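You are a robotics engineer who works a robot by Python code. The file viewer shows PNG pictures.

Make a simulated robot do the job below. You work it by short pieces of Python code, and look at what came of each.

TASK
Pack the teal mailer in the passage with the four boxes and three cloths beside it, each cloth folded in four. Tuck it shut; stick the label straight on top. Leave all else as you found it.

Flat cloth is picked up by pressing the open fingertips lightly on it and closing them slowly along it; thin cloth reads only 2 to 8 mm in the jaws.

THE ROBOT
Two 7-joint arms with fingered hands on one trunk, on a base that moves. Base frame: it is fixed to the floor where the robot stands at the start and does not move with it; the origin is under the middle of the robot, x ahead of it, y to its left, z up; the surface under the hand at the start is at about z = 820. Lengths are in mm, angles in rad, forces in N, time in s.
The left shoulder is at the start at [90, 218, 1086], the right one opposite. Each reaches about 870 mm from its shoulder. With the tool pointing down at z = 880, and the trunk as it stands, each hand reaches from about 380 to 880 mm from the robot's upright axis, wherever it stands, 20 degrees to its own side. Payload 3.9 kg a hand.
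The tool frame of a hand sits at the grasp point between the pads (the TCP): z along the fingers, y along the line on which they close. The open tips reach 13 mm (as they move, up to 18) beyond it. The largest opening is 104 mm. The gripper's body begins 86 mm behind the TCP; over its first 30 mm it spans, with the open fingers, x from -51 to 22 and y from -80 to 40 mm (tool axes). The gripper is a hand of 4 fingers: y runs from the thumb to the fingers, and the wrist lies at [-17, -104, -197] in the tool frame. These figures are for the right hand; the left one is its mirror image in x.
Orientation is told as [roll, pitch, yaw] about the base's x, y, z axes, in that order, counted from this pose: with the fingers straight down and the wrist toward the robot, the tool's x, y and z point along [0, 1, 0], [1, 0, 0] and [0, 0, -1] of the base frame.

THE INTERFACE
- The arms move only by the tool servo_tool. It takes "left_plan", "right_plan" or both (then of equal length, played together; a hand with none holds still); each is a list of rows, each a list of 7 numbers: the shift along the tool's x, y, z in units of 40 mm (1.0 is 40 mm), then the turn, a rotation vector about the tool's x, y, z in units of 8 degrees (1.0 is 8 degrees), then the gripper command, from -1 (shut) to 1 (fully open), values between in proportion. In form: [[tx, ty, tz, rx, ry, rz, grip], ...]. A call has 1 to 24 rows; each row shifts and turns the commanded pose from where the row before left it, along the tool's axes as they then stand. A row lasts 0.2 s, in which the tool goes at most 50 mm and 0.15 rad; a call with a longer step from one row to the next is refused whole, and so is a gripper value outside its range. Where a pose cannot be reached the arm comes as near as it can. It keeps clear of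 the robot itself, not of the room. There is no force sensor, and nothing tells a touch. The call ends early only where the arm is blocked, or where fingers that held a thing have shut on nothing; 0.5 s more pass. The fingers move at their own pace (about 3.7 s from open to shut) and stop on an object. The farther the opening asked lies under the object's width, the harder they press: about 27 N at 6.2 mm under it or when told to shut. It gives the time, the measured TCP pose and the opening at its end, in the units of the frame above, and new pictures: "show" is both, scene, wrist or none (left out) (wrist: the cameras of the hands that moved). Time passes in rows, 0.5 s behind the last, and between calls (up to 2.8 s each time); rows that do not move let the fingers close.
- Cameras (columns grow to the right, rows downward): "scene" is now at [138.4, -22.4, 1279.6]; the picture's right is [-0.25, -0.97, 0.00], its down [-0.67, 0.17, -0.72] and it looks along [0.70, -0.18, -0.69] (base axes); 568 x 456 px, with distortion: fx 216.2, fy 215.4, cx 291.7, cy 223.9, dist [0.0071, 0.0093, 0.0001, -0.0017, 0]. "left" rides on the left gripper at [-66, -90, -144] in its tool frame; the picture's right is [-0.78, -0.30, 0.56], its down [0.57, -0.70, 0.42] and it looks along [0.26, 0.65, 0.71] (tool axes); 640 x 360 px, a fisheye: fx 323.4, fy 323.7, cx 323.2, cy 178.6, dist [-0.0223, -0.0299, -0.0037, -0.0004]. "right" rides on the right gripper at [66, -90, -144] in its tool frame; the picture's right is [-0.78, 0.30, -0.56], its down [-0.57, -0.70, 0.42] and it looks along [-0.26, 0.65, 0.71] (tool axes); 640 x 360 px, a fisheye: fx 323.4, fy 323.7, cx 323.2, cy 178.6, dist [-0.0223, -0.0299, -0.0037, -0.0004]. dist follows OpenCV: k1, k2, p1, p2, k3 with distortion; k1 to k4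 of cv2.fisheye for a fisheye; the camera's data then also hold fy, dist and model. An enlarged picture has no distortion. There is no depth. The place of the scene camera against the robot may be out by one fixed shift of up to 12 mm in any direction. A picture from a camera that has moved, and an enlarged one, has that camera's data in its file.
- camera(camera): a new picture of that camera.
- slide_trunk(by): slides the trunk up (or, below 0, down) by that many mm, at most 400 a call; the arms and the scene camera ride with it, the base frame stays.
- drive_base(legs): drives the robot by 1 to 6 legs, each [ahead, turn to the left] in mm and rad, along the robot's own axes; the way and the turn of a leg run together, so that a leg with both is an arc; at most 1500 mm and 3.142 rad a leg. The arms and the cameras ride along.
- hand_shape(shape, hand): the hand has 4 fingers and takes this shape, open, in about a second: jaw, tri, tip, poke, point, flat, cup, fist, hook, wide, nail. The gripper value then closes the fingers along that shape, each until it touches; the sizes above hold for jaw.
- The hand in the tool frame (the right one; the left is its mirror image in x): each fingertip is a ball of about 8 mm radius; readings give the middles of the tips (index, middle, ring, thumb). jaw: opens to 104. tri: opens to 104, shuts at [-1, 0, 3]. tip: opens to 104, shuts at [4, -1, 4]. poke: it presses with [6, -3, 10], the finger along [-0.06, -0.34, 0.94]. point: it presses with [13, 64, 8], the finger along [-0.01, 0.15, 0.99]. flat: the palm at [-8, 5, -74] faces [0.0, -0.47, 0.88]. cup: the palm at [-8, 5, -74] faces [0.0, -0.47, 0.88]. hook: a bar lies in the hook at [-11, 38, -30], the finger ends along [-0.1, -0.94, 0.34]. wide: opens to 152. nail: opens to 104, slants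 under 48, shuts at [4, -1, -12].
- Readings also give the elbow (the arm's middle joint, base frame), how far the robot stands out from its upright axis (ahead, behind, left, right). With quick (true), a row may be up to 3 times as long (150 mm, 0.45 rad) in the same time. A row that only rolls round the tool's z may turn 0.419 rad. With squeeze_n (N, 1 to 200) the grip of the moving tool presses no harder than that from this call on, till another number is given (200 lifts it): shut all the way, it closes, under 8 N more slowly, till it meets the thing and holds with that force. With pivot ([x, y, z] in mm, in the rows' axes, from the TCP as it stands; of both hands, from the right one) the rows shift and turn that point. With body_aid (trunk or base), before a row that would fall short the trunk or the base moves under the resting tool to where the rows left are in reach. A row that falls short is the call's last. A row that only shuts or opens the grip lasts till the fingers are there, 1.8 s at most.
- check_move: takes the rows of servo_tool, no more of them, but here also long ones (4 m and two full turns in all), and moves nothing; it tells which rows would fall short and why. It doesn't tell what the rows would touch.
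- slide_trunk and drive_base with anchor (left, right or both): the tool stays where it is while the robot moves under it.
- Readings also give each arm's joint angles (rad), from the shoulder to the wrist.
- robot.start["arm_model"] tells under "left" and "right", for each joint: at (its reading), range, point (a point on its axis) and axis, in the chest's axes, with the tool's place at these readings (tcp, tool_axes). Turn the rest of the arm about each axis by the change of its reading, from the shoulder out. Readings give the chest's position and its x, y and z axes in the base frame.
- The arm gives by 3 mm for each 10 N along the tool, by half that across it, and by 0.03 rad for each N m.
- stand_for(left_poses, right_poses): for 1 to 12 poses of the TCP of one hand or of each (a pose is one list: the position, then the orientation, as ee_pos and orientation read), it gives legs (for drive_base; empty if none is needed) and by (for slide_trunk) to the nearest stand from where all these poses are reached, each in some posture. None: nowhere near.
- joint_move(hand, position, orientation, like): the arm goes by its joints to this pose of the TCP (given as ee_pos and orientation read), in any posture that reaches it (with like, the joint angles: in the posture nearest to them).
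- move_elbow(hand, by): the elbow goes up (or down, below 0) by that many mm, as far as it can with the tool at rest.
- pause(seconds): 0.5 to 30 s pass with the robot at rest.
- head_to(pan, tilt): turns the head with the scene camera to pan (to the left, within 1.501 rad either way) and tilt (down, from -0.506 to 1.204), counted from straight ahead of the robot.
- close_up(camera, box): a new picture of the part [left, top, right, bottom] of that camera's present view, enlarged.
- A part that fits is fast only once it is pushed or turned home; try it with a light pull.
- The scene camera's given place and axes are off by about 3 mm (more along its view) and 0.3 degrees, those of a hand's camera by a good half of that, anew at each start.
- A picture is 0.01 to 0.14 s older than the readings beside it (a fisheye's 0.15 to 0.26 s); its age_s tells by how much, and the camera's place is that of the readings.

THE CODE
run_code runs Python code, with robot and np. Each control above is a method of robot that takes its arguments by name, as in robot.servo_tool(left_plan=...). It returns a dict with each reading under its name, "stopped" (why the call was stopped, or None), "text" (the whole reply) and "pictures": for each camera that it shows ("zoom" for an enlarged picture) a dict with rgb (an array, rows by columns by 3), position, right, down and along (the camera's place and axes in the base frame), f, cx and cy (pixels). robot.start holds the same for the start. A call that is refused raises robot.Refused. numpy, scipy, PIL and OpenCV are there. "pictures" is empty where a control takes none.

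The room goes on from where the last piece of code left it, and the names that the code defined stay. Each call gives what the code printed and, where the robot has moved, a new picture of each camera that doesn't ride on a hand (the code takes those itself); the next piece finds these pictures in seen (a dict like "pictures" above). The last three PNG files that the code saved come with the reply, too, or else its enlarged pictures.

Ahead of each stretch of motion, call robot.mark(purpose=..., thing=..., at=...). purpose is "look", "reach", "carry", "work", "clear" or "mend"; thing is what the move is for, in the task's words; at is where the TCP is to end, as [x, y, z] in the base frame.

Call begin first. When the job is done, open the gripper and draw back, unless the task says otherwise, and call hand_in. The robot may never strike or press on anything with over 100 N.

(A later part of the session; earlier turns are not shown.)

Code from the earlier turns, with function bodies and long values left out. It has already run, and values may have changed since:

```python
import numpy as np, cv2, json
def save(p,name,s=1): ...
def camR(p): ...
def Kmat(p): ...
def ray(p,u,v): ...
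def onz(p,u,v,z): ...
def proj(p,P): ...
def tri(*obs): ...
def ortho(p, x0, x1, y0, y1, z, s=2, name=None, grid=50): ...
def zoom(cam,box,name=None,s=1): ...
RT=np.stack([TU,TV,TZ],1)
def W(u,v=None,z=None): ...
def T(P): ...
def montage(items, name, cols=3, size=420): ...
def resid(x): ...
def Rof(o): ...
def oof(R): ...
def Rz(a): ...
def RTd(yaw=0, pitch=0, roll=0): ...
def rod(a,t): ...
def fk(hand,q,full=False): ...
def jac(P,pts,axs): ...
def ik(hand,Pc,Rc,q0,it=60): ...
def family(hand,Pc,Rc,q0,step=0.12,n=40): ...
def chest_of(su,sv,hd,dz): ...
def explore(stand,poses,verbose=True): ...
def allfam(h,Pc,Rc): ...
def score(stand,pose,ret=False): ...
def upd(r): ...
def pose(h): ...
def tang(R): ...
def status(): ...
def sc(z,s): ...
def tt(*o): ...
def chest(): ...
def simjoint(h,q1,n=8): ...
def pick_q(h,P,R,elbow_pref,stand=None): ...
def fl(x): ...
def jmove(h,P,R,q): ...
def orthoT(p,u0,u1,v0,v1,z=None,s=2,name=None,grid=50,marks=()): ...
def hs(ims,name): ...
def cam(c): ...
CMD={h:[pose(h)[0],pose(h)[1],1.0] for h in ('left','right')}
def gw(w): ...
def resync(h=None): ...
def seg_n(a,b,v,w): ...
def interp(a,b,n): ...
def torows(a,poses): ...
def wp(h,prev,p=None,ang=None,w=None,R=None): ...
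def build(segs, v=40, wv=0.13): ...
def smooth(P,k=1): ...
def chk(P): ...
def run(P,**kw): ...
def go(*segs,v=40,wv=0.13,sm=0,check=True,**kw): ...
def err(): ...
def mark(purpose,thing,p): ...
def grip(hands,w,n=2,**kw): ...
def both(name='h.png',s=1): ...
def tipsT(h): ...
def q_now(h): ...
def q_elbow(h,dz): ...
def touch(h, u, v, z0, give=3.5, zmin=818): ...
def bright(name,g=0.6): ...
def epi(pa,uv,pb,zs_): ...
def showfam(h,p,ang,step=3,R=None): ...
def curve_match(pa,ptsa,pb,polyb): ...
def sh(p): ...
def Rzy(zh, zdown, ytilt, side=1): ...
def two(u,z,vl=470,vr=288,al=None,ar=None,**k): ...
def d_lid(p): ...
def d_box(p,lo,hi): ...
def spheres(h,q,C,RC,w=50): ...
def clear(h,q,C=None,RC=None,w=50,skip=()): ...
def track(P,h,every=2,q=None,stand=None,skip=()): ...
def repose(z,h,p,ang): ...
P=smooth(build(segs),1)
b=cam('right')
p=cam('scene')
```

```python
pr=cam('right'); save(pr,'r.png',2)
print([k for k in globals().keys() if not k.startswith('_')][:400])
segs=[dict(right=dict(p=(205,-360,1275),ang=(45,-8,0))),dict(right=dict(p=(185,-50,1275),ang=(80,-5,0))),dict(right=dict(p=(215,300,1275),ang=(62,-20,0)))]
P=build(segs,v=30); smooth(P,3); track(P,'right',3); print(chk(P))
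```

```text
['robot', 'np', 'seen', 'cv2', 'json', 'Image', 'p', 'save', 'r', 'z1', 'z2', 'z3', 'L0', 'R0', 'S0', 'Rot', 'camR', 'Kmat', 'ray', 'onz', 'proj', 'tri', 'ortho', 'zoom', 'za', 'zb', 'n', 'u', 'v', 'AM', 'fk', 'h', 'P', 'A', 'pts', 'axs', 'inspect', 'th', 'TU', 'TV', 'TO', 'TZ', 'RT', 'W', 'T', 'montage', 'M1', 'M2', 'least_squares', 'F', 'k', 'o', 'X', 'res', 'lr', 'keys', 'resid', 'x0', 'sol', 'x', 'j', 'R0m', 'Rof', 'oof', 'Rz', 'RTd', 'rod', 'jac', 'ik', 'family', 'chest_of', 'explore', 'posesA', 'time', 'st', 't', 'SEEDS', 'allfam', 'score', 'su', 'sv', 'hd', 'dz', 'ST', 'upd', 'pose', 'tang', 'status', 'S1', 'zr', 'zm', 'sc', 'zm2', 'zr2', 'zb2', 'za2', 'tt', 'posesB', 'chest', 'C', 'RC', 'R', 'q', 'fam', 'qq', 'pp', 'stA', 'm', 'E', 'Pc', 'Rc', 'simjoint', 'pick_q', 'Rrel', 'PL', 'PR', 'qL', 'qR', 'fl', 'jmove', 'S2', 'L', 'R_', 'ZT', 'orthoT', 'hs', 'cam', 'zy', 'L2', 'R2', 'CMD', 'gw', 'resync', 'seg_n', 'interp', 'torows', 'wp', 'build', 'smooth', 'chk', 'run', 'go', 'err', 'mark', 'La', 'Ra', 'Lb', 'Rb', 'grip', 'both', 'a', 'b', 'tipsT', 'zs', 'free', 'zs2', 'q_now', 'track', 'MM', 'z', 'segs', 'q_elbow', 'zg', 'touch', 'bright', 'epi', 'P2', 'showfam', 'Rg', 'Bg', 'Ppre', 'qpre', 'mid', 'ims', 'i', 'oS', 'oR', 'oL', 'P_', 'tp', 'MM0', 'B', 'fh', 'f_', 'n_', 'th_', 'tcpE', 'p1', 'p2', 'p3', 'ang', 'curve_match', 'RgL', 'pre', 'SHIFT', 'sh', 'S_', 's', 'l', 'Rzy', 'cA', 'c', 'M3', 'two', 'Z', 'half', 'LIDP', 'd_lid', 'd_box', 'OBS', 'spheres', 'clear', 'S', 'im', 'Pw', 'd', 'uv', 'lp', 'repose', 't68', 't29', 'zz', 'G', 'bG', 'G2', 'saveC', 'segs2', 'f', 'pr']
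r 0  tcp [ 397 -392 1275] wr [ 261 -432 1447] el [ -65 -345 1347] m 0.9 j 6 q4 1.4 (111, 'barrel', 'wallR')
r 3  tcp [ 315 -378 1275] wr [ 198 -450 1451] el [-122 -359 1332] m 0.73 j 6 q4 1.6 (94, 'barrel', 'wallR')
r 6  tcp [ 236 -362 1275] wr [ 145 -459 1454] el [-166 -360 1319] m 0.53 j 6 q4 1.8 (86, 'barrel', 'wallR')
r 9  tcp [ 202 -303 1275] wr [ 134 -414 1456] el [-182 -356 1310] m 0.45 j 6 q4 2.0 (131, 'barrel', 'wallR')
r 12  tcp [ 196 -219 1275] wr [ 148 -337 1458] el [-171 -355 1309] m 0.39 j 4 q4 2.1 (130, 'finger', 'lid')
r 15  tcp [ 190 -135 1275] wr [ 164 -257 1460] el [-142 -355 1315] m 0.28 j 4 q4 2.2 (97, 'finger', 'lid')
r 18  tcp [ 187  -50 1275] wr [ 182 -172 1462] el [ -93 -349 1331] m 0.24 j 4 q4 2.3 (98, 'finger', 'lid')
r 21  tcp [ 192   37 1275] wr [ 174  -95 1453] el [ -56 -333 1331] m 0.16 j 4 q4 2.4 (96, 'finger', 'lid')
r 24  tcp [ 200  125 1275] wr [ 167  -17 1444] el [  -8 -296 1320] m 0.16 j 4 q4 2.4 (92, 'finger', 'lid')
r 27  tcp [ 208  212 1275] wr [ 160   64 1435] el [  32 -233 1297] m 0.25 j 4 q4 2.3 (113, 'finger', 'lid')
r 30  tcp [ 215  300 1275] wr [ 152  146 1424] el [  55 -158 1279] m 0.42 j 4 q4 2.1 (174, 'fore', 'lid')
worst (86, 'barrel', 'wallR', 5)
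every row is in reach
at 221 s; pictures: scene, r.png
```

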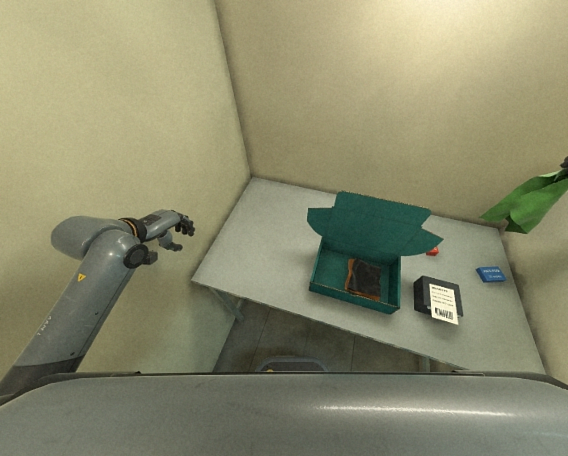

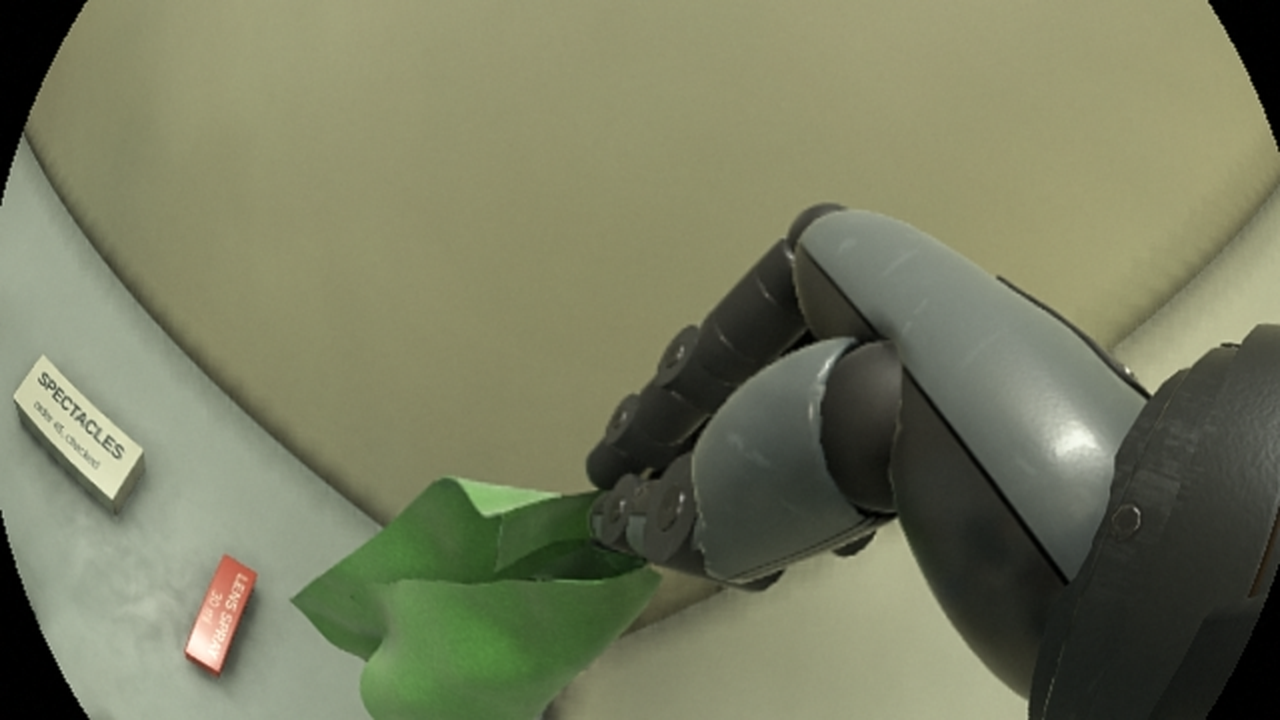

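```python
ps=sh(p)
print(tt((ps,480.5,217),(pr,145,300)))
print(tt((ps,505,230),(pr,330,286)))
print(tt((ps,506,216),(pr,330,286)))
z=zoom('scene',[460,140,568,248],'z.png',2)
```

```text
(array([ 408. , -335.1, 1061.2]), [1.3, 1.3])
(array([ 825.9, -759.3,  677.6]), [60.0, 60.0])
(array([ 837.2, -737.8,  720. ]), [24.0, 24.0])
at 221 s; pictures: z.png
```

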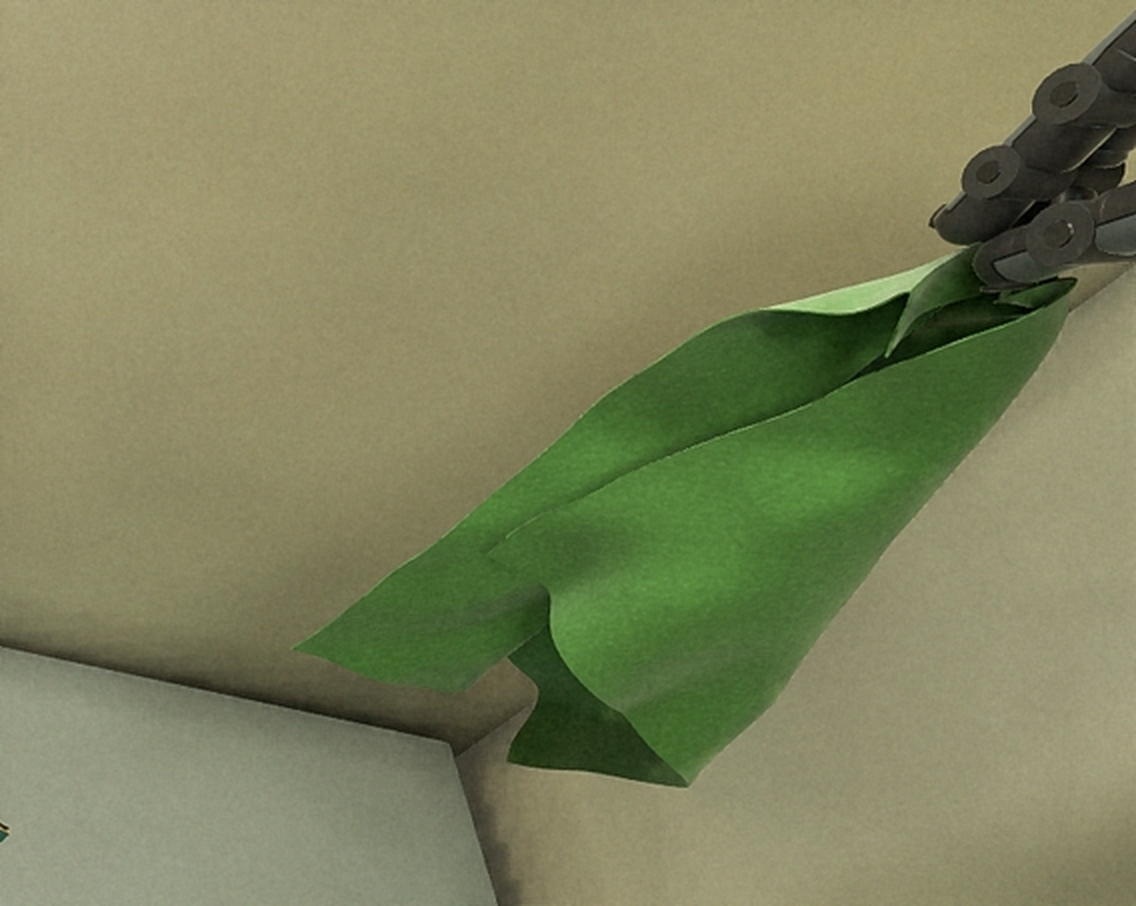

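```python
mark('carry','green cloth',(215,300,1275))
segs=[dict(right=dict(p=(195,-360,1275),ang=(45,-8,0))),dict(right=dict(p=(172,-50,1275),ang=(78,-5,0))),dict(right=dict(p=(172,200,1275),ang=(66,-15,0))),dict(right=dict(p=(215,320,1275),ang=(55,-20,0)),v=20)]
P=build(segs,v=30); smooth(P,3); track(P,'right',4); c=chk(P); print(c)
if c=='every row is in reach':
    run(P); status(); print(err())
```

```text
r 0  tcp [ 396 -392 1275] wr [ 260 -432 1447] el [ -67 -346 1347] m 0.9 j 6 q4 1.4 (111, 'barrel', 'wallR')
r 4  tcp [ 281 -374 1275] wr [ 172 -455 1452] el [-144 -360 1326] m 0.66 j 6 q4 1.7 (89, 'barrel', 'wallR')
r 8  tcp [ 196 -329 1275] wr [ 122 -436 1456] el [-189 -356 1310] m 0.45 j 6 q4 1.9 (109, 'barrel', 'wallR')
r 12  tcp [ 185 -219 1275] wr [ 135 -337 1458] el [-182 -353 1305] m 0.35 j 4 q4 2.2 (136, 'finger', 'lid')
r 16  tcp [ 176 -106 1275] wr [ 154 -228 1461] el [-142 -355 1316] m 0.2 j 4 q4 2.3 (105, 'finger', 'lid')
r 20  tcp [ 172    6 1275] wr [ 155 -123 1457] el [ -86 -347 1330] m 0.11 j 4 q4 2.4 (108, 'finger', 'lid')
r 24  tcp [ 172  117 1275] wr [ 139  -22 1446] el [ -24 -311 1326] m 0.06 j 4 q4 2.5 (109, 'finger', 'lid')
r 28  tcp [ 179  216 1275] wr [ 128   70 1436] el [  28 -237 1295] m 0.16 j 4 q4 2.4 (127, 'finger', 'lid')
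r 32  tcp [ 203  286 1275] wr [ 131  140 1428] el [  53 -168 1281] m 0.35 j 4 q4 2.2 (165, 'finger', 'lid')
r 34  tcp [ 215  320 1275] wr [ 134  175 1424] el [  60 -134 1278] m 0.47 j 4 q4 2.0 (174, 'fore', 'lid')
worst (86, 'barrel', 'wallR', 5)
every row is in reach
t 229.6 stopped None
left T [  19.1  513.9 1120.6] ypr [ 0.2 -4.9  0.1] grip 29.8 jaw elbow [-438.  469. 1225.] q [-0.38  0.64  0.03  2.38  0.61 -1.15  0.07]
right T [ 216.8  321.5 1274.5] ypr [ 54.9 -20.    0.1] grip 0.0 tri elbow [  54. -129. 1272.] q [ 0.72  0.52 -0.79  2.04  0.44 -1.14  0.61]
base [-316.   91.] 16.9 chest z 1446.7 out [620.0, 240.0, 470.0, 390.0]
left meas-cmd [-0.1  0.4  0.3] rot [0. 0. 0.] w 29.8 tips [[-9.2, 23.6, 4.0], [10.9, 23.1, 3.8], [31.2, 23.1, 0.5], [-0.1, -22.4, 3.7]]
right meas-cmd [ 1.8  1.5 -0.5] rot [ 0.06  0.09 -0.06] w 0.0 tips [[7.5, 3.9, 3.8], [-11.9, 2.4, 3.3], [-29.0, -4.3, -64.7], [-0.1, -9.1, 4.3]]
None
at 230 s; pictures: scene
```

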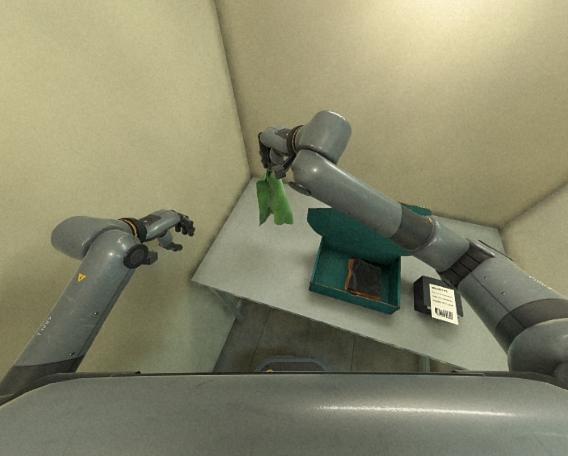

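```python
mark('carry','green cloth',(217,321,1125))
upd(robot.slide_trunk(by=-150)); resync(); status()
pl=cam('left'); pr=cam('right'); ps=cam('scene')
z=zoom('scene',[200,130,340,270],'z.png',1)
both('h.png')
```

```text
t 232.3 stopped None
left T [ 18.9 513.7 971.7] ypr [ 0.2 -5.   0.2] grip 29.8 jaw elbow [-438.  470. 1075.] q [-0.38  0.64  0.03  2.38  0.61 -1.15  0.07]
right T [ 216.8  321.  1126.1] ypr [ 55.  -20.1   0.1] grip 0.0 tri elbow [  56. -129. 1123.] q [ 0.72  0.52 -0.78  2.04  0.44 -1.14  0.6 ]
base [-316.   91.] 16.9 chest z 1296.9 out [620.0, 240.0, 470.0, 390.0]
at 234 s; pictures: scene, z.png, h.png
```

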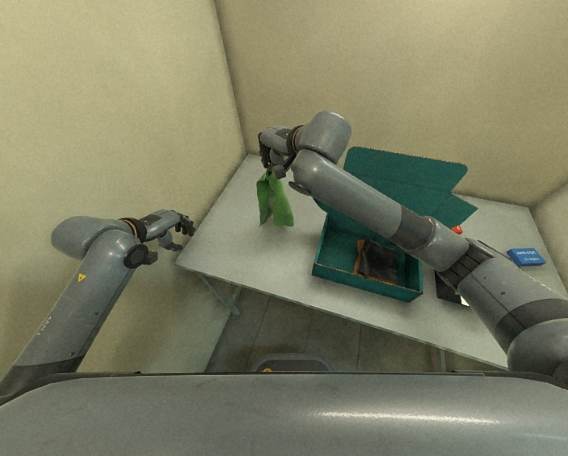

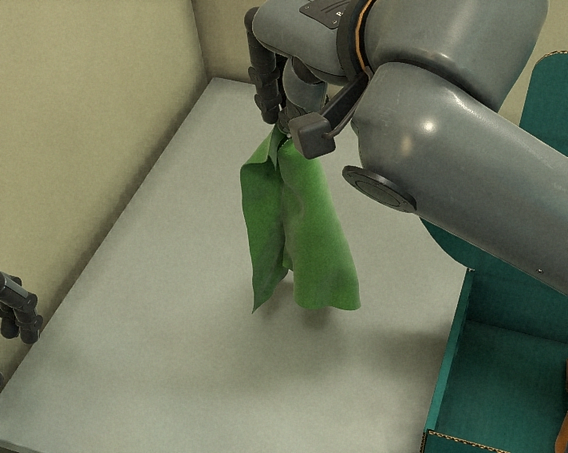

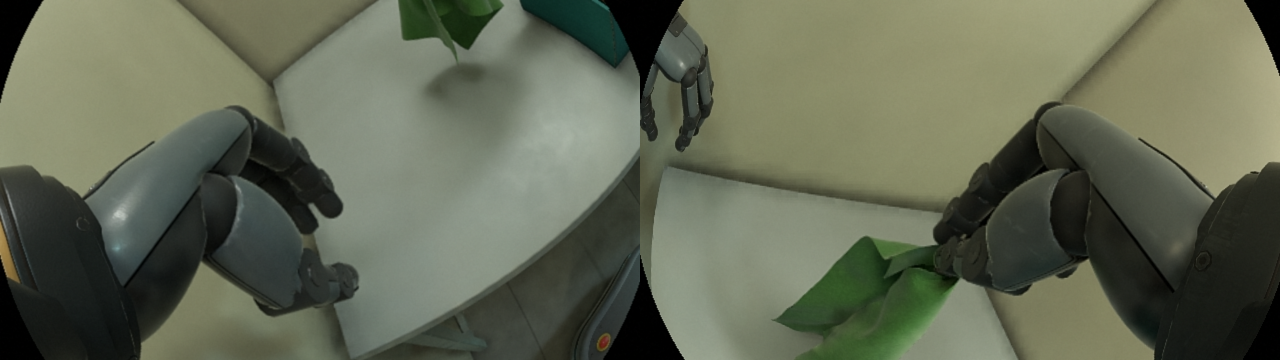

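```python
MM=montage([('scene',272,205,45),('left',450,50,60),('right',190,290,70)],'m.png',3,500)
```

```text
at 234 s; pictures: m.png
```

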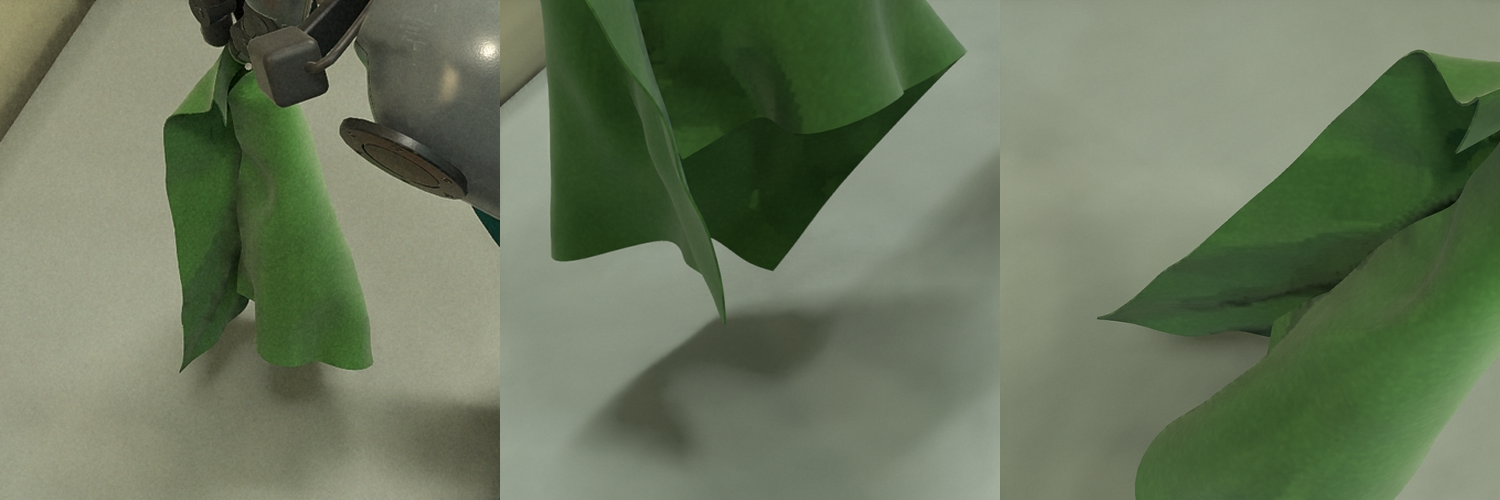

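```python
S_,L_,R_=sh(MM[0]),MM[1],MM[2]
print('A',tt((S_,180,373),(L_,724,324),(R_,1097,319)))
print('A SL',tt((S_,180,373),(L_,724,324)),'LR',tt((L_,724,324),(R_,1097,319)))
print('shoulder',tt((S_,165,120),(R_,1420,51)))
print('own corner',tt((S_,225,127),(R_,1457,153)))
print('tip?',tt((S_,255,300),(L_,774,270)))
```

```text
A (array([160.8, 355.7, 899.1]), [2.2, 0.9, 1.7])
A SL (array([163. , 356.1, 897.8]), [1.3, 1.3]) LR (array([159.9, 355.7, 898.2]), [0.7, 0.7])
shoulder (array([ 188.2,  350.2, 1080.9]), [0.5, 0.5])
own corner (array([ 189.2,  319.1, 1084.1]), [0.6, 0.6])
tip? (array([217. , 326.1, 881.7]), [21.1, 21.1])
at 234 s; pictures: none, as the robot has not moved
```

```python
print('left cam',T(np.array(L_['position'])).round(0),'right cam',T(np.array(R_['position'])).round(0))
print('side edge'); curve_match(R_,[(1130,305),(1160,275),(1200,245),(1260,200),(1330,130)],S_,[(180,373),(184,345),(181,300),(177,240),(168,180),(165,120)])
print('side edge L'); curve_match(R_,[(1130,305),(1160,275),(1200,245),(1260,200)],L_,[(724,324),(722,280),(706,230),(684,165),(668,115),(640,50),(612,0)])
print('bottom edge'); curve_match(R_,[(1120,322),(1150,328),(1180,334),(1220,332),(1265,336)],S_,[(180,373),(195,357),(213,342),(228,322),(247,305),(247,295)])
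print('bottom edge L'); curve_match(R_,[(1120,322),(1150,328),(1180,334),(1220,332),(1265,336)],L_,[(724,324),(712,295),(700,272),(685,260),(676,243),(660,240),(600,252),(560,261)])
```

```text
left cam [ -81.  447. 1106.] right cam [  86.  249. 1228.]
side edge
(1130, 305) [171. 360. 891.] [0.0, 0.0]
(1160, 275) [165. 349. 947.] [0.1, 0.1]
(1200, 245) [171. 350. 966.] [0.0, 0.0]
(1260, 200) [181. 353. 989.] [0.1, 0.1]
(1330, 130) [ 184.  353. 1034.] [0.1, 0.1]
side edge L
(1130, 305) [164. 351. 920.] [0.0, 0.0]
(1160, 275) [165. 350. 946.] [0.0, 0.0]
(1200, 245) [169. 348. 971.] [0.1, 0.1]
(1260, 200) [178. 349. 996.] [1.1, 1.1]
bottom edge
(1120, 322) [162. 347. 918.] [0.0, 0.0]
(1150, 328) [170. 342. 918.] [0.1, 0.1]
(1180, 334) [179. 338. 919.] [0.0, 0.0]
(1220, 332) [192. 337. 917.] [0.0, 0.0]
(1265, 336) [209. 334. 912.] [0.0, 0.0]
bottom edge L
(1120, 322) [167. 354. 895.] [0.0, 0.0]
(1150, 328) [177. 350. 893.] [0.0, 0.0]
(1180, 334) [188. 347. 891.] [0.0, 0.0]
(1220, 332) [201. 344. 893.] [0.0, 0.0]
(1265, 336) [218. 340. 889.] [0.0, 0.0]
at 234 s; pictures: none, as the robot has not moved
```

```python
A_=np.array([160.5,355.7,898.5]); e1=np.array([0.1,-0.1,0.99]); e2=np.array([0.96,-0.25,-0.15])
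Gp=A_+18*e1+17*e2
for (zh,zd,yt) in [(-14,20,0),(-20,30,10),(-14,35,0),(-25,25,20)]:
    Rg=Rzy(zh,zd,yt); pre=Gp-50*Rg[:,2]
    segs=[dict(left=dict(p=tuple(pre),R=RT@Rg,w=34)),dict(left=dict(p=tuple(Gp))),dict(left=dict(p=(180,440,1000),ang=(25,-35,-15))),dict(left=dict(p=(150,485,1105),ang=(0,-20,0)))]
    P=build(segs); print((zh,zd,yt),Gp.round(0),pre.round(0)); track(P,'left',5)
```

```text
(-14, 20, 0) [179. 350. 914.] [133. 361. 931.]
l 0  tcp [ 27 503 969] wr [-105  523 1148] el [-438  451 1064] m 0.14 j 4 q4 2.4 (21, 'barrel', 'wallL')
l 5  tcp [ 68 448 954] wr [-114  466 1083] el [-429  325 1029] m 0.2 j 4 q4 2.3 (77, 'palm', 'wallL')
l 10  tcp [109 394 940] wr [-100  373 1016] el [-388  181 1056] m 0.03 j 2 q4 2.1 (119, 'palm', 'table')
l 15  tcp [179 350 914] wr [-31 294 965] el [-364  239 1025] m 0.07 j 7 q4 1.6 (36, 'barrel', 'table')
l 20  tcp [179 395 957] wr [ -31  363 1024] el [-372  323 1012] m 0.48 j 2 q4 1.8 (106, 'barrel', 'table')
l 25  tcp [ 180  440 1000] wr [ -22  420 1092] el [-359  487 1057] m 0.49 j 4 q4 2.0 (53, 'upper', 'wallL')
l 29  tcp [ 150  485 1105] wr [ -15  502 1254] el [-347  616 1263] m 0.2 j 4 q4 2.3 (-76, 'upper', 'wallL')
worst (-76, 'upper', 'wallL', 29)
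(-20, 30, 10) [179. 350. 914.] [138. 364. 939.]
l 0  tcp [ 28 502 969] wr [-102  521 1150] el [-434  453 1063] m 0.14 j 4 q4 2.4 (22, 'barrel', 'wallL')
l 5  tcp [ 74 445 957] wr [ -96  458 1101] el [-411  331 1023] m 0.2 j 4 q4 2.3 (79, 'palm', 'wallL')
l 10  tcp [120 387 944] wr [ -74  366 1054] el [-371  188 1048] m 0.03 j 2 q4 2.1 (125, 'palm', 'table')
l 15  tcp [179 359 922] wr [ -18  318 1020] el [-347  220 1029] m 0.11 j 2 q4 1.8 (96, 'palm', 'table')
l 20  tcp [179 404 966] wr [ -22  374 1058] el [-362  343 1011] m 0.54 j 2 q4 1.9 (130, 'palm', 'wallL')
l 25  tcp [ 172  451 1026] wr [ -24  442 1133] el [-359  506 1071] m 0.37 j 4 q4 2.1 (34, 'upper', 'wallL')
l 28  tcp [ 150  485 1105] wr [ -15  502 1254] el [-348  606 1217] m 0.2 j 4 q4 2.3 (-66, 'upper', 'wallL')
worst (-66, 'upper', 'wallL', 28)
(-14, 35, 0) [179. 350. 914.] [139. 360. 942.]
l 0  tcp [ 28 502 969] wr [-103  518 1150] el [-435  452 1063] m 0.14 j 4 q4 2.4 (25, 'barrel', 'wallL')
l 5  tcp [ 74 443 958] wr [ -97  444 1102] el [-413  323 1023] m 0.2 j 4 q4 2.3 (86, 'palm', 'wallL')
l 10  tcp [120 383 947] wr [ -70  344 1056] el [-376  184 1051] m 0.03 j 2 q4 2.1 (137, 'palm', 'table')
l 15  tcp [179 360 923] wr [ -14  303 1020] el [-347  218 1030] m 0.1 j 2 q4 1.8 (107, 'palm', 'table')
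l 20  tcp [180 410 971] wr [ -22  375 1061] el [-362  355 1012] m 0.57 j 4 q4 1.9 (129, 'palm', 'wallL')
l 25  tcp [ 165  462 1052] wr [ -23  463 1174] el [-354  549 1112] m 0.28 j 4 q4 2.2 (-9, 'upper', 'wallL')
l 27  tcp [ 150  485 1105] wr [ -15  502 1254] el [-348  606 1215] m 0.2 j 4 q4 2.3 (-66, 'upper', 'wallL')
worst (-66, 'upper', 'wallL', 27)
(-25, 25, 20) [179. 350. 914.] [138. 369. 935.]
l 0  tcp [ 27 503 969] wr [-101  524 1151] el [-433  455 1064] m 0.14 j 4 q4 2.4 (20, 'barrel', 'wallL')
l 5  tcp [ 70 452 956] wr [ -94  477 1105] el [-410  352 1023] m 0.2 j 4 q4 2.3 (66, 'barrel', 'wallL')
l 10  tcp [112 400 943] wr [ -79  402 1059] el [-370  215 1035] m 0.11 j 2 q4 2.2 (120, 'palm', 'table')
l 15  tcp [179 350 914] wr [ -19  327 1015] el [-339  201 1037] m 0.03 j 2 q4 1.8 (71, 'palm', 'table')
l 20  tcp [179 391 953] wr [ -21  367 1050] el [-356  297 1011] m 0.38 j 2 q4 1.9 (137, 'palm', 'wallL')
l 25  tcp [180 432 992] wr [ -22  411 1085] el [-362  414 1023] m 0.49 j 4 q4 2.0 (112, 'palm', 'wallL')
l 30  tcp [ 150  485 1105] wr [ -15  502 1254] el [-347  600 1198] m 0.2 j 4 q4 2.3 (-60, 'upper', 'wallL')
worst (-60, 'upper', 'wallL', 30)
at 234 s; pictures: none, as the robot has not moved
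```

```python
for (zh,zd,yt) in [(-14,20,0),(-22,25,10),(-30,25,15)]:
    Rg=Rzy(zh,zd,yt); pre=Gp-50*Rg[:,2]
    P=build([dict(left=dict(p=tuple(pre),R=RT@Rg,w=34)),dict(left=dict(p=tuple(Gp)))]); print((zh,zd,yt),chk(P))
    try: showfam('left',W(*Gp),RT@Rg)
    except Exception as e: print(e)
```

```text
(-14, 20, 0) every row is in reach
all the input arrays must have same number of dimensions, but the array at index 0 has 1 dimension(s) and the array at index 1 has 2 dimension(s)
(-22, 25, 10) every row is in reach
all the input arrays must have same number of dimensions, but the array at index 0 has 1 dimension(s) and the array at index 1 has 2 dimension(s)
(-30, 25, 15) every row is in reach
all the input arrays must have same number of dimensions, but the array at index 0 has 1 dimension(s) and the array at index 1 has 2 dimension(s)
at 234 s; pictures: scene
```

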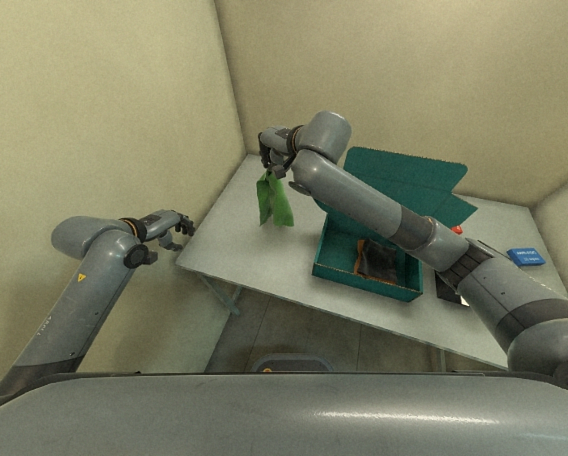

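```python
for (zh,zd,yt) in [(-14,20,0),(-22,25,10),(-30,25,15)]:
    Rg=Rzy(zh,zd,yt); showfam('left',tuple(Gp.round()),None,step=4,R=RT@Rg)
MM2=montage([('scene',272,205,45),('left',450,50,60),('right',190,290,70)],'m.png',3,500)
```

```text
left (np.float64(179.0), np.float64(350.0), np.float64(914.0)) None 8
  el [-358  384 1015] wr [-31 295 965] [-0.17  0.29 -0.64  1.64 -1.28 -0.71  2.97] m 0.03 7
  el [-370  289 1014] wr [-31 295 965] [-0.32 -0.03 -0.38  1.62 -1.55 -0.42  2.88] m 0.12 7
left (np.float64(179.0), np.float64(350.0), np.float64(914.0)) None 13
  el [-331  470 1043] wr [-25 318 999] [ 0.01  0.58 -0.86  1.79 -0.78 -0.87  2.91] m 0.1 7
  el [-363  376 1015] wr [-25 318 999] [-0.19  0.27 -0.6   1.77 -0.86 -0.68  2.58] m 0.42 7
  el [-366  276 1016] wr [-25 318 999] [-0.33 -0.08 -0.41  1.76 -0.86 -0.49  2.2 ] m 0.33 2
  el [-345  199 1039] wr [-25 318 999] [-0.41 -0.37 -0.29  1.78 -0.7  -0.37  1.74] m 0.03 2
left (np.float64(179.0), np.float64(350.0), np.float64(914.0)) None 16
  el [-319  512 1071] wr [ -24  346 1007] [ 0.1   0.74 -0.93  1.84 -0.62 -0.8   2.97] m 0.04 7
  el [-357  432 1029] wr [ -24  346 1007] [-0.12  0.46 -0.67  1.83 -0.62 -0.67  2.58] m 0.42 7
  el [-369  340 1012] wr [ -24  346 1007] [-0.25  0.14 -0.49  1.83 -0.54 -0.57  2.15] m 0.55 2
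  el [-357  256 1019] wr [ -24  346 1007] [-0.34 -0.16 -0.35  1.85 -0.4  -0.53  1.68] m 0.24 2
at 234 s; pictures: m.png
```

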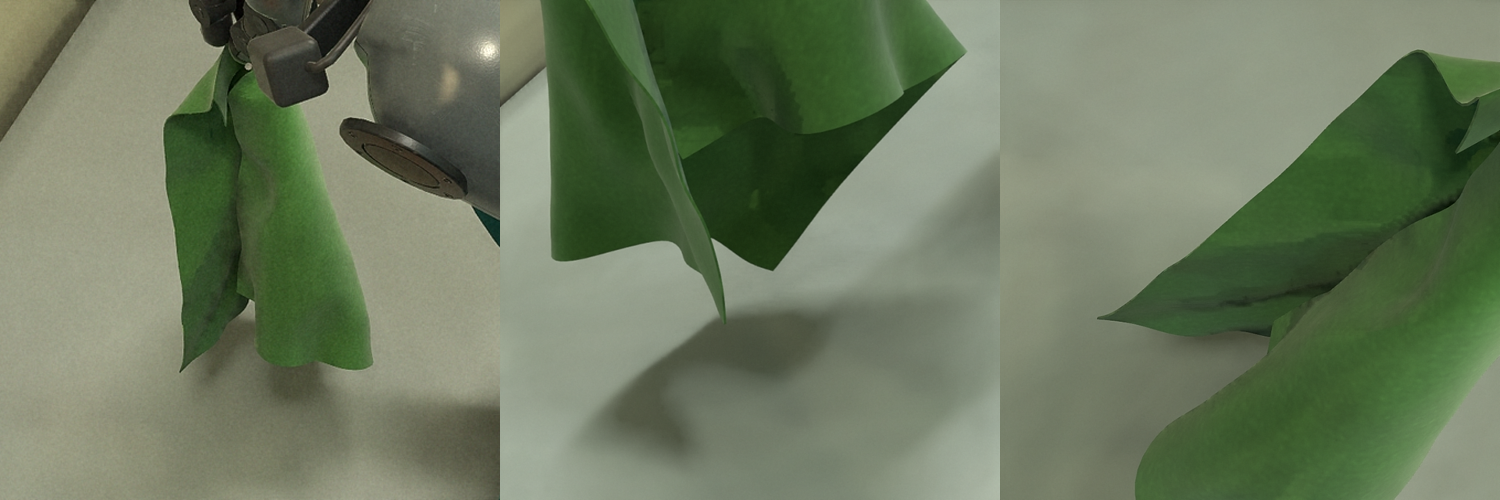

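```python
Rg=Rzy(-27,24,12); pre=Gp-52*Rg[:,2]+np.array([0,-6,0])
mark('reach','green cloth corner',tuple(Gp))
go(dict(left=dict(p=tuple(pre),R=RT@Rg,w=36)),sm=1); status(); err()
both('h.png')
MM=montage([('scene',262,212,45),('left',340,215,70),('right',170,290,70)],'m.png',3,500)
```

```text
t 237.7 stopped None
left T [135.5 365.4 934.4] ypr [ 67.7  11.  -65.6] grip 35.5 jaw elbow [-414.  345. 1025.] q [-0.39  0.22 -0.49  1.98 -0.64 -0.54  2.22]
right T [ 216.8  321.9 1124.6] ypr [ 55. -20.   0.] grip 0.0 tri elbow [  55. -129. 1122.] q [ 0.72  0.52 -0.79  2.04  0.44 -1.14  0.6 ]
base [-316.   91.] 16.9 chest z 1296.9 out [620.0, 240.0, 330.0, 390.0]
left meas-cmd [-0.8  0.2 -0.5] rot [-0.08 -0.05 -0.25] w 35.5 tips [[-9.2, 23.9, 4.2], [10.6, 26.7, 4.0], [32.6, 25.9, -0.2], [-0.4, -26.7, 3.3]]
right meas-cmd [ 0.1  0.9 -1.5] rot [-0.12  0.02 -0.02] w 0.0 tips [[7.5, 3.9, 3.8], [-11.9, 2.4, 3.3], [-29.0, -4.3, -64.7], [-0.1, -9.1, 4.3]]
at 239 s; pictures: scene, h.png, m.png
```

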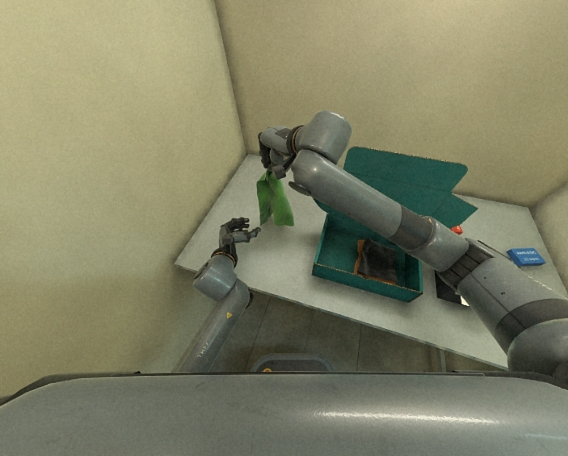

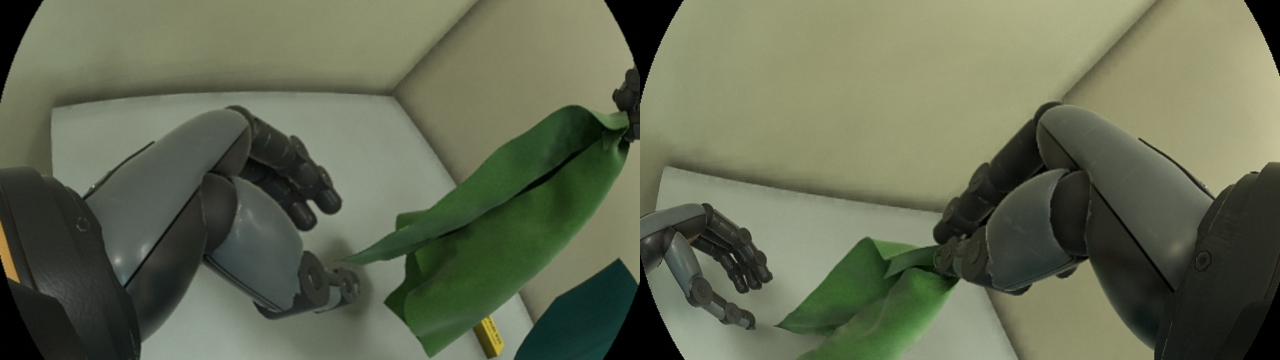

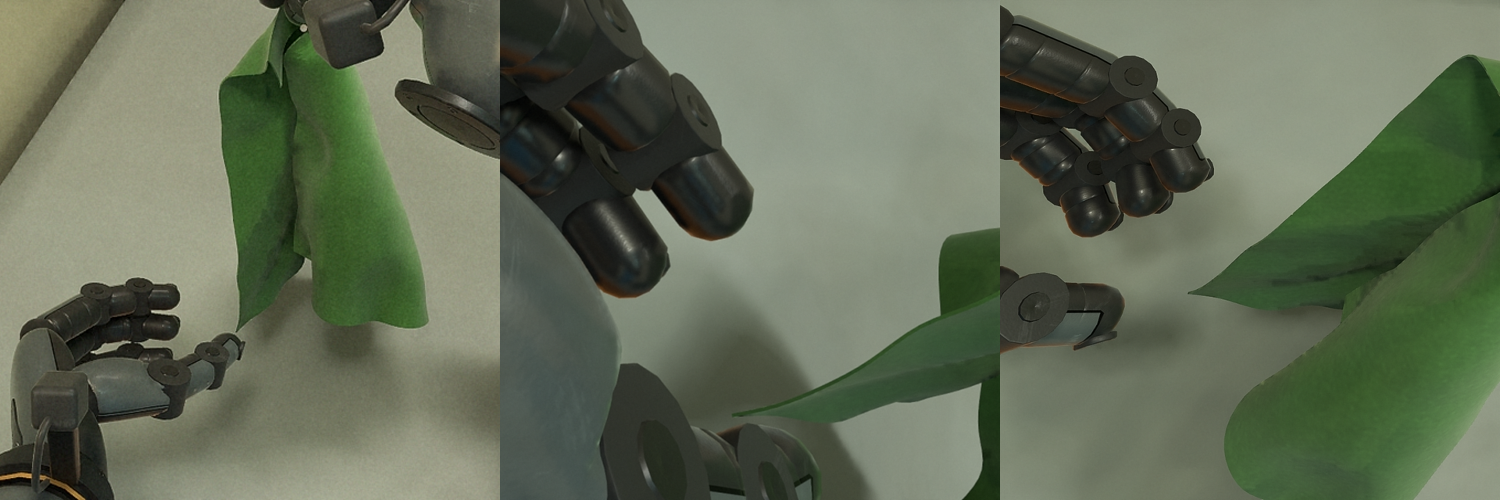

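```python
S_,L_,R_=sh(MM[0]),MM[1],MM[2]
a3=tt((S_,236,333),(L_,733,415),(R_,1187,293)); print(a3, tt((L_,733,415),(R_,1187,293)))
Pl,Rl=pose('left'); print('tool',(Rl.T@(W(*a3[0])-Pl)).round(1))
curve_match(L_,[(770,407),(820,388),(870,362),(920,330),(990,297)],R_,[(1187,293),(1222,275),(1250,245),(1290,215),(1350,160),(1420,95)])
curve_match(L_,[(780,419),(830,421),(870,413),(930,396),(985,380)],R_,[(1187,293),(1215,297),(1255,308),(1300,307),(1342,309)])
print(tipsT('left'))
```

```text
(array([158.6, 352.7, 907.7]), [0.6, 0.4, 0.3]) (array([158.7, 352.6, 907. ]), [0.0, 0.0])
tool [13.6  2.2 34.9]
(770, 407) [159. 350. 917.] [0.0, 0.0]
(820, 388) [160. 348. 929.] [0.1, 0.1]
(870, 362) [163. 347. 940.] [0.1, 0.1]
(920, 330) [164. 347. 953.] [0.1, 0.1]
(990, 297) [164. 346. 968.] [0.0, 0.0]
(780, 419) [183. 348. 892.] [0.0, 0.0]
(830, 421) [180. 342. 908.] [0.1, 0.1]
(870, 413) [188. 340. 911.] [0.0, 0.0]
(930, 396) [216. 335. 903.] [0.0, 0.0]
(985, 380) [209. 332. 923.] [1.6, 1.6]
[[151.91436144 385.36956365 936.36099916]
 [143.92354736 387.91944771 918.20707447]
 [130.35452403 388.86727368 900.39518991]
 [128.37224326 339.76538723 938.51454601]]
at 239 s; pictures: none, as the robot has not moved
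```

```python
Gp=np.array([175.,344,925]); mark('reach','green cloth corner',tuple(Gp))
go(dict(left=dict(p=tuple(Gp),w=26),n=3))
grip('left',0,n=3,squeeze_n=11); status(); err()
MM=montage([('scene',265,212,45),('left',340,230,70),('right',170,290,70)],'m.png',3,500)
```

```text
t 242.7 stopped None
left T [175.  343.1 924.6] ypr [ 67.6  10.9 -65.6] grip 0.0 jaw elbow [-374.  362. 1014.] q [-0.24  0.23 -0.55  1.84 -0.72 -0.59  2.38]
right T [ 217.3  320.8 1124.6] ypr [ 54.9 -20.1   0.1] grip 0.0 tri elbow [  55. -129. 1122.] q [ 0.72  0.52 -0.78  2.04  0.44 -1.14  0.6 ]
base [-316.   91.] 16.9 chest z 1296.6 out [620.0, 240.0, 340.0, 390.0]
left meas-cmd [-0.  -0.9 -0.4] rot [ 0.03 -0.09 -0.37] w 0.0 tips [[-7.3, 3.5, 4.9], [11.2, 2.3, 5.5], [29.4, 1.0, 0.2], [0.8, -9.5, 4.0]]
right meas-cmd [ 0.5 -0.2 -1.5] rot [ 0.03  0.04 -0.09] w 0.0 tips [[7.5, 3.9, 3.8], [-11.9, 2.4, 3.3], [-29.0, -4.3, -64.7], [-0.1, -9.1, 4.3]]
at 244 s; pictures: scene, m.png
```

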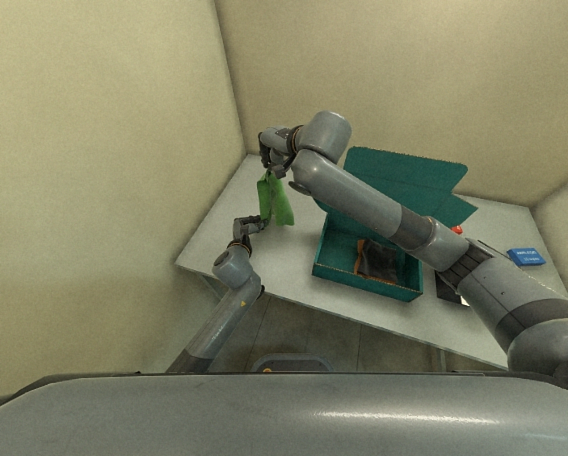

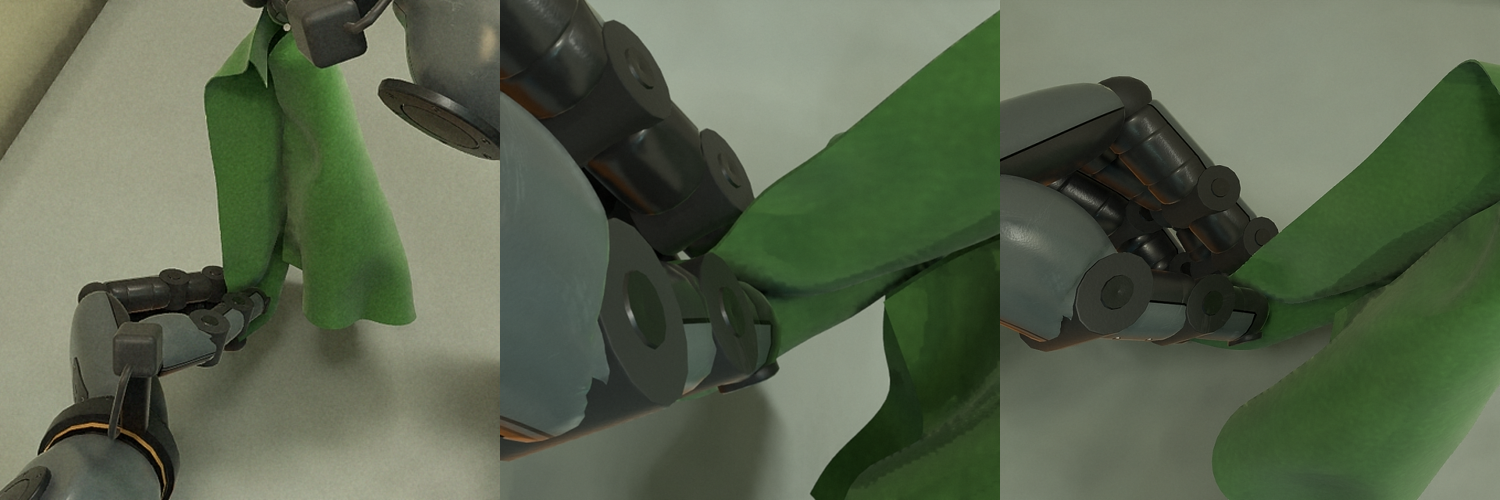

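```python
def dists(P): return np.array([np.linalg.norm(a[0]-b[0]) for a,b in zip(P['left'],P['right'])]).round(0)
for al in [(0,-15,15),(10,-20,20),(15,-15,12)]:
    segs=[dict(left=dict(p=(150,425,965),ang=(45,-20,-38)),right=dict(p=(190,300,1108),ang=(60,-18,0))),
      dict(left=dict(p=(120,468,1035),ang=(20,-25,-5)),right=dict(p=(140,288,1108),ang=(68,-15,0))),
      dict(left=dict(p=(90,480,1100),ang=al),right=dict(p=(90,282,1108),ang=(75,-12,0)))]
    P=build(segs,v=30); smooth(P,2); print(al,dists(P)); track(P,'left',4)
track(P,'right',4)
```

```text
(0, -15, 15) [201. 196. 193. 191. 191. 191. 191. 190. 189. 190. 191. 193. 193. 194.
 195. 198.]
l 0  tcp [171 356 931] wr [ -34  343 1018] el [-376  384 1018] m 0.64 j 4 q4 1.9 (95, 'palm', 'table')
l 4  tcp [157 402 954] wr [ -44  393 1049] el [-380  471 1052] m 0.52 j 4 q4 2.0 (69, 'upper', 'wallL')
l 8  tcp [138 442 993] wr [ -53  427 1108] el [-375  553 1123] m 0.34 j 4 q4 2.2 (-13, 'upper', 'wallL')
l 12  tcp [ 112  471 1051] wr [ -59  442 1191] el [-362  607 1230] m 0.13 j 4 q4 2.4 (-67, 'upper', 'wallL')
l 15  tcp [  90  480 1100] wr [ -61  445 1261] el [-325  450 1033] m 0.03 j 4 q4 2.5 (86, 'finger', 'wallL')
worst (-74, 'upper', 'wallL', 13)
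(10, -20, 20) [201. 196. 193. 191. 191. 191. 191. 190. 189. 190. 191. 193. 193. 194.
 195. 198.]
l 0  tcp [171 356 931] wr [ -34  343 1018] el [-376  384 1018] m 0.64 j 4 q4 1.9 (95, 'palm', 'table')
l 4  tcp [157 402 954] wr [ -44  393 1049] el [-380  471 1052] m 0.52 j 4 q4 2.0 (69, 'upper', 'wallL')
l 8  tcp [138 442 993] wr [ -53  427 1108] el [-375  553 1123] m 0.34 j 4 q4 2.2 (-13, 'upper', 'wallL')
l 12  tcp [ 112  471 1051] wr [ -59  430 1188] el [-358  604 1216] m 0.12 j 4 q4 2.4 (-64, 'upper', 'wallL')
l 15  tcp [  90  480 1100] wr [ -62  401 1243] el [-344  525 1085] m 0.03 j 4 q4 2.5 (15, 'upper', 'wallL')
worst (-70, 'upper', 'wallL', 13)
(15, -15, 12) [201. 196. 193. 191. 191. 191. 191. 190. 189. 190. 191. 192. 193. 194.
 198.]
l 0  tcp [171 356 931] wr [ -34  343 1018] el [-376  384 1018] m 0.64 j 4 q4 1.9 (95, 'palm', 'table')
l 4  tcp [157 402 954] wr [ -44  393 1049] el [-380  471 1052] m 0.52 j 4 q4 2.0 (69, 'upper', 'wallL')
l 8  tcp [138 442 993] wr [ -53  427 1108] el [-375  553 1123] m 0.34 j 4 q4 2.2 (-13, 'upper', 'wallL')
l 12  tcp [ 110  472 1057] wr [ -56  432 1201] el [-355  608 1227] m 0.1 j 4 q4 2.4 (-68, 'upper', 'wallL')
l 14  tcp [  90  480 1100] wr [ -50  417 1262] el [-331  537 1095] m 0.03 j 4 q4 2.5 (3, 'upper', 'wallL')
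worst (-74, 'upper', 'wallL', 13)
r 0  tcp [ 213  318 1124] wr [ 134  172 1273] el [  54 -133 1121] m 0.46 j 4 q4 2.1 (103, 'finger', 'lid')
r 4  tcp [ 198  306 1113] wr [ 128  159 1266] el [  48 -148 1119] m 0.4 j 4 q4 2.1 (97, 'finger', 'lid')
r 8  tcp [ 170  295 1108] wr [ 114  148 1266] el [  44 -163 1119] m 0.32 j 4 q4 2.2 (106, 'finger', 'lid')
r 12  tcp [ 123  286 1108] wr [  88  140 1273] el [  44 -174 1123] m 0.21 j 4 q4 2.3 (141, 'finger', 'lid')
r 14  tcp [  90  282 1108] wr [  69  140 1279] el [  45 -175 1125] m 0.15 j 4 q4 2.4 (152, 'upper', 'mailerR')
worst (96, 'finger', 'lid', 5)
at 244 s; pictures: none, as the robot has not moved
```

```python
def simseq(parts,every=4,hands=('left',)):
    sv={h:list(CMD[h]) for h in CMD}; qs={h:q_now(h) for h in CMD}
    C,RC=chest()
    try:
        for part in parts:
            if isinstance(part,tuple):
                h,dz=part; q=qs[h]; Pq,Rq=CMD[h][0],CMD[h][1]
                fam=family(h,RC.T@(Pq-C),RC.T@Rq,q,step=0.05,n=120); z0=fk(h,q,True)[2][3][2]
                i0=int(np.argmin([np.abs(f-q).max() for f in fam])); zs_=np.array([fk(h,f,True)[2][3][2] for f in fam])
                qs[h]=fam[int(np.argmin(np.abs(zs_-z0-dz)+0.2*np.abs(np.arange(len(fam))-i0)))]
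                print('elbow ->',T(C+RC@fk(h,qs[h],True)[2][3]).round(0))
            else:
                P=build(part,v=30); smooth(P,2)
                if len(P)==2: print(dists(P))
                for h in P:
                    if h in hands: qs[h]=track(P,h,every,q=qs[h])
                    CMD[h]=list(P[h][-1])
    finally:
        for h in sv: CMD[h]=sv[h]
s1=[dict(left=dict(p=(165,415,962),ang=(42,-18,-36)),right=dict(p=(200,300,1105),ang=(60,-18,0)))]
s2=[dict(left=dict(p=(140,458,1025),ang=(25,-22,-8)),right=dict(p=(150,284,1100),ang=(68,-15,0))),
    dict(left=dict(p=(110,472,1088),ang=(12,-18,14)),right=dict(p=(110,274,1096),ang=(75,-12,0)))]
s3=[two(170,1042,472,274),two(245,950,472,274)]
simseq([s1,('left',-40),s2,s3])
```

```text
[200. 195. 191. 188. 186. 186. 187.]
l 0  tcp [174 354 930] wr [ -31  343 1018] el [-373  387 1018] m 0.64 j 4 q4 1.9 (95, 'palm', 'table')
l 4  tcp [168 395 951] wr [ -31  392 1053] el [-364  481 1055] m 0.53 j 4 q4 2.0 (59, 'upper', 'wallL')
l 6  tcp [165 415 962] wr [ -29  414 1072] el [-358  521 1083] m 0.49 j 4 q4 2.0 (19, 'upper', 'wallL')
worst (19, 'upper', 'wallL', 6)
elbow -> [-372.  456. 1042.]
[183. 182. 184. 187. 189. 192. 198.]
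l 0  tcp [159 426 978] wr [ -30  418 1096] el [-368  482 1056] m 0.41 j 4 q4 2.1 (58, 'upper', 'wallL')
l 4  tcp [ 130  462 1046] wr [ -35  421 1192] el [-345  561 1124] m 0.18 j 4 q4 2.3 (-21, 'upper', 'wallL')
l 6  tcp [ 110  472 1088] wr [ -40  408 1241] el [-328  586 1161] m 0.06 j 4 q4 2.4 (-46, 'upper', 'wallL')
worst (-46, 'upper', 'wallL', 6)
[198. 198. 198. 198. 198. 198. 198.]
l 0  tcp [ 130  472 1073] wr [ -20  408 1226] el [-312  581 1152] m 0.15 j 4 q4 2.4 (-41, 'upper', 'wallL')
l 4  tcp [208 472 996] wr [  58  408 1149] el [-256  553 1117] m 0.53 j 4 q4 2.0 (-13, 'upper', 'wallL')
l 6  tcp [245 472 950] wr [  95  408 1103] el [-229  532 1103] m 0.77 j 4 q4 1.7 (8, 'upper', 'wallL')
worst (-41, 'upper', 'wallL', 0)
at 244 s; pictures: none, as the robot has not moved
```

```python
def elpath(P,q,h='left'):
    C,RC=chest(); E=[]
    for p in P[h]:
        q,ok=ik(h,RC.T@(p[0]-C),RC.T@p[1],q,30); E.append(T(C+RC@fk(h,q,True)[2][3]))
    return np.array(E),q
def lowest(h,p,q):
    C,RC=chest(); fam=family(h,RC.T@(p[0]-C),RC.T@p[1],q,step=0.05,n=120)
    zs_=np.array([fk(h,f,True)[2][3][2] for f in fam]); return fam[int(np.argmin(zs_))]
C,RC=chest()
for al in [(0,-15,0),(12,-18,14),(20,-25,10),(0,-28,15),(25,-10,0),(-10,-15,20)]:
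    segs=[dict(left=dict(p=(160,420,965),R=None)),dict(left=dict(p=(135,460,1025))),dict(left=dict(p=(110,472,1088)))]
    P=build(segs,v=16); smooth(P,3); n=len(P['left'])
    Ri=interp(CMD['left'],[P['left'][-1][0],RTd(*al),CMD['left'][2]],n)
    for p,r_ in zip(P['left'],Ri): p[1]=r_[1]
    E,q=elpath(P,q_now('left')); out=[]
    for k in (4,6,8):
        E1,q1=elpath({'left':P['left'][:k]},q_now('left')); q2=lowest('left',P['left'][k-1],q1)
        E2,q3=elpath({'left':P['left'][k:]},q2); out.append((k,int(E1[:,1].max()),int(E2[0,1]),int(E2[:,1].max())))
    print(al,n,E[:,1].round(0).astype(int),out)
```

```text
(0, -15, 0) 16 [391 421 449 477 503 526 548 567 583 596 606 613 616 617 615 612] [(4, 476, 349, 575), (6, 526, 340, 516), (8, 567, 334, 463)]
(12, -18, 14) 16 [388 414 438 461 482 501 519 535 550 563 575 584 592 599 604 609] [(4, 460, 343, 526), (6, 501, 338, 482), (8, 535, 337, 444)]
(20, -25, 10) 16 [385 406 427 446 465 482 498 513 527 539 551 561 570 578 585 591] [(4, 446, 340, 503), (6, 481, 337, 466), (8, 512, 330, 427)]
(0, -28, 15) 16 [386 409 432 454 475 495 514 532 548 562 575 586 595 602 608 612] [(4, 454, 340, 552), (6, 495, 336, 509), (8, 531, 335, 465)]
(25, -10, 0) 16 [389 415 439 462 484 503 521 537 552 565 576 585 593 600 605 609] [(4, 462, 344, 515), (6, 503, 338, 470), (8, 537, 337, 435)]
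(-10, -15, 20) 16 [392 422 450 477 502 525 546 565 581 593 603 611 615 618 619 618] [(4, 477, 349, 576), (6, 525, 335, 517), (8, 564, 341, 476)]
at 244 s; pictures: none, as the robot has not moved
```

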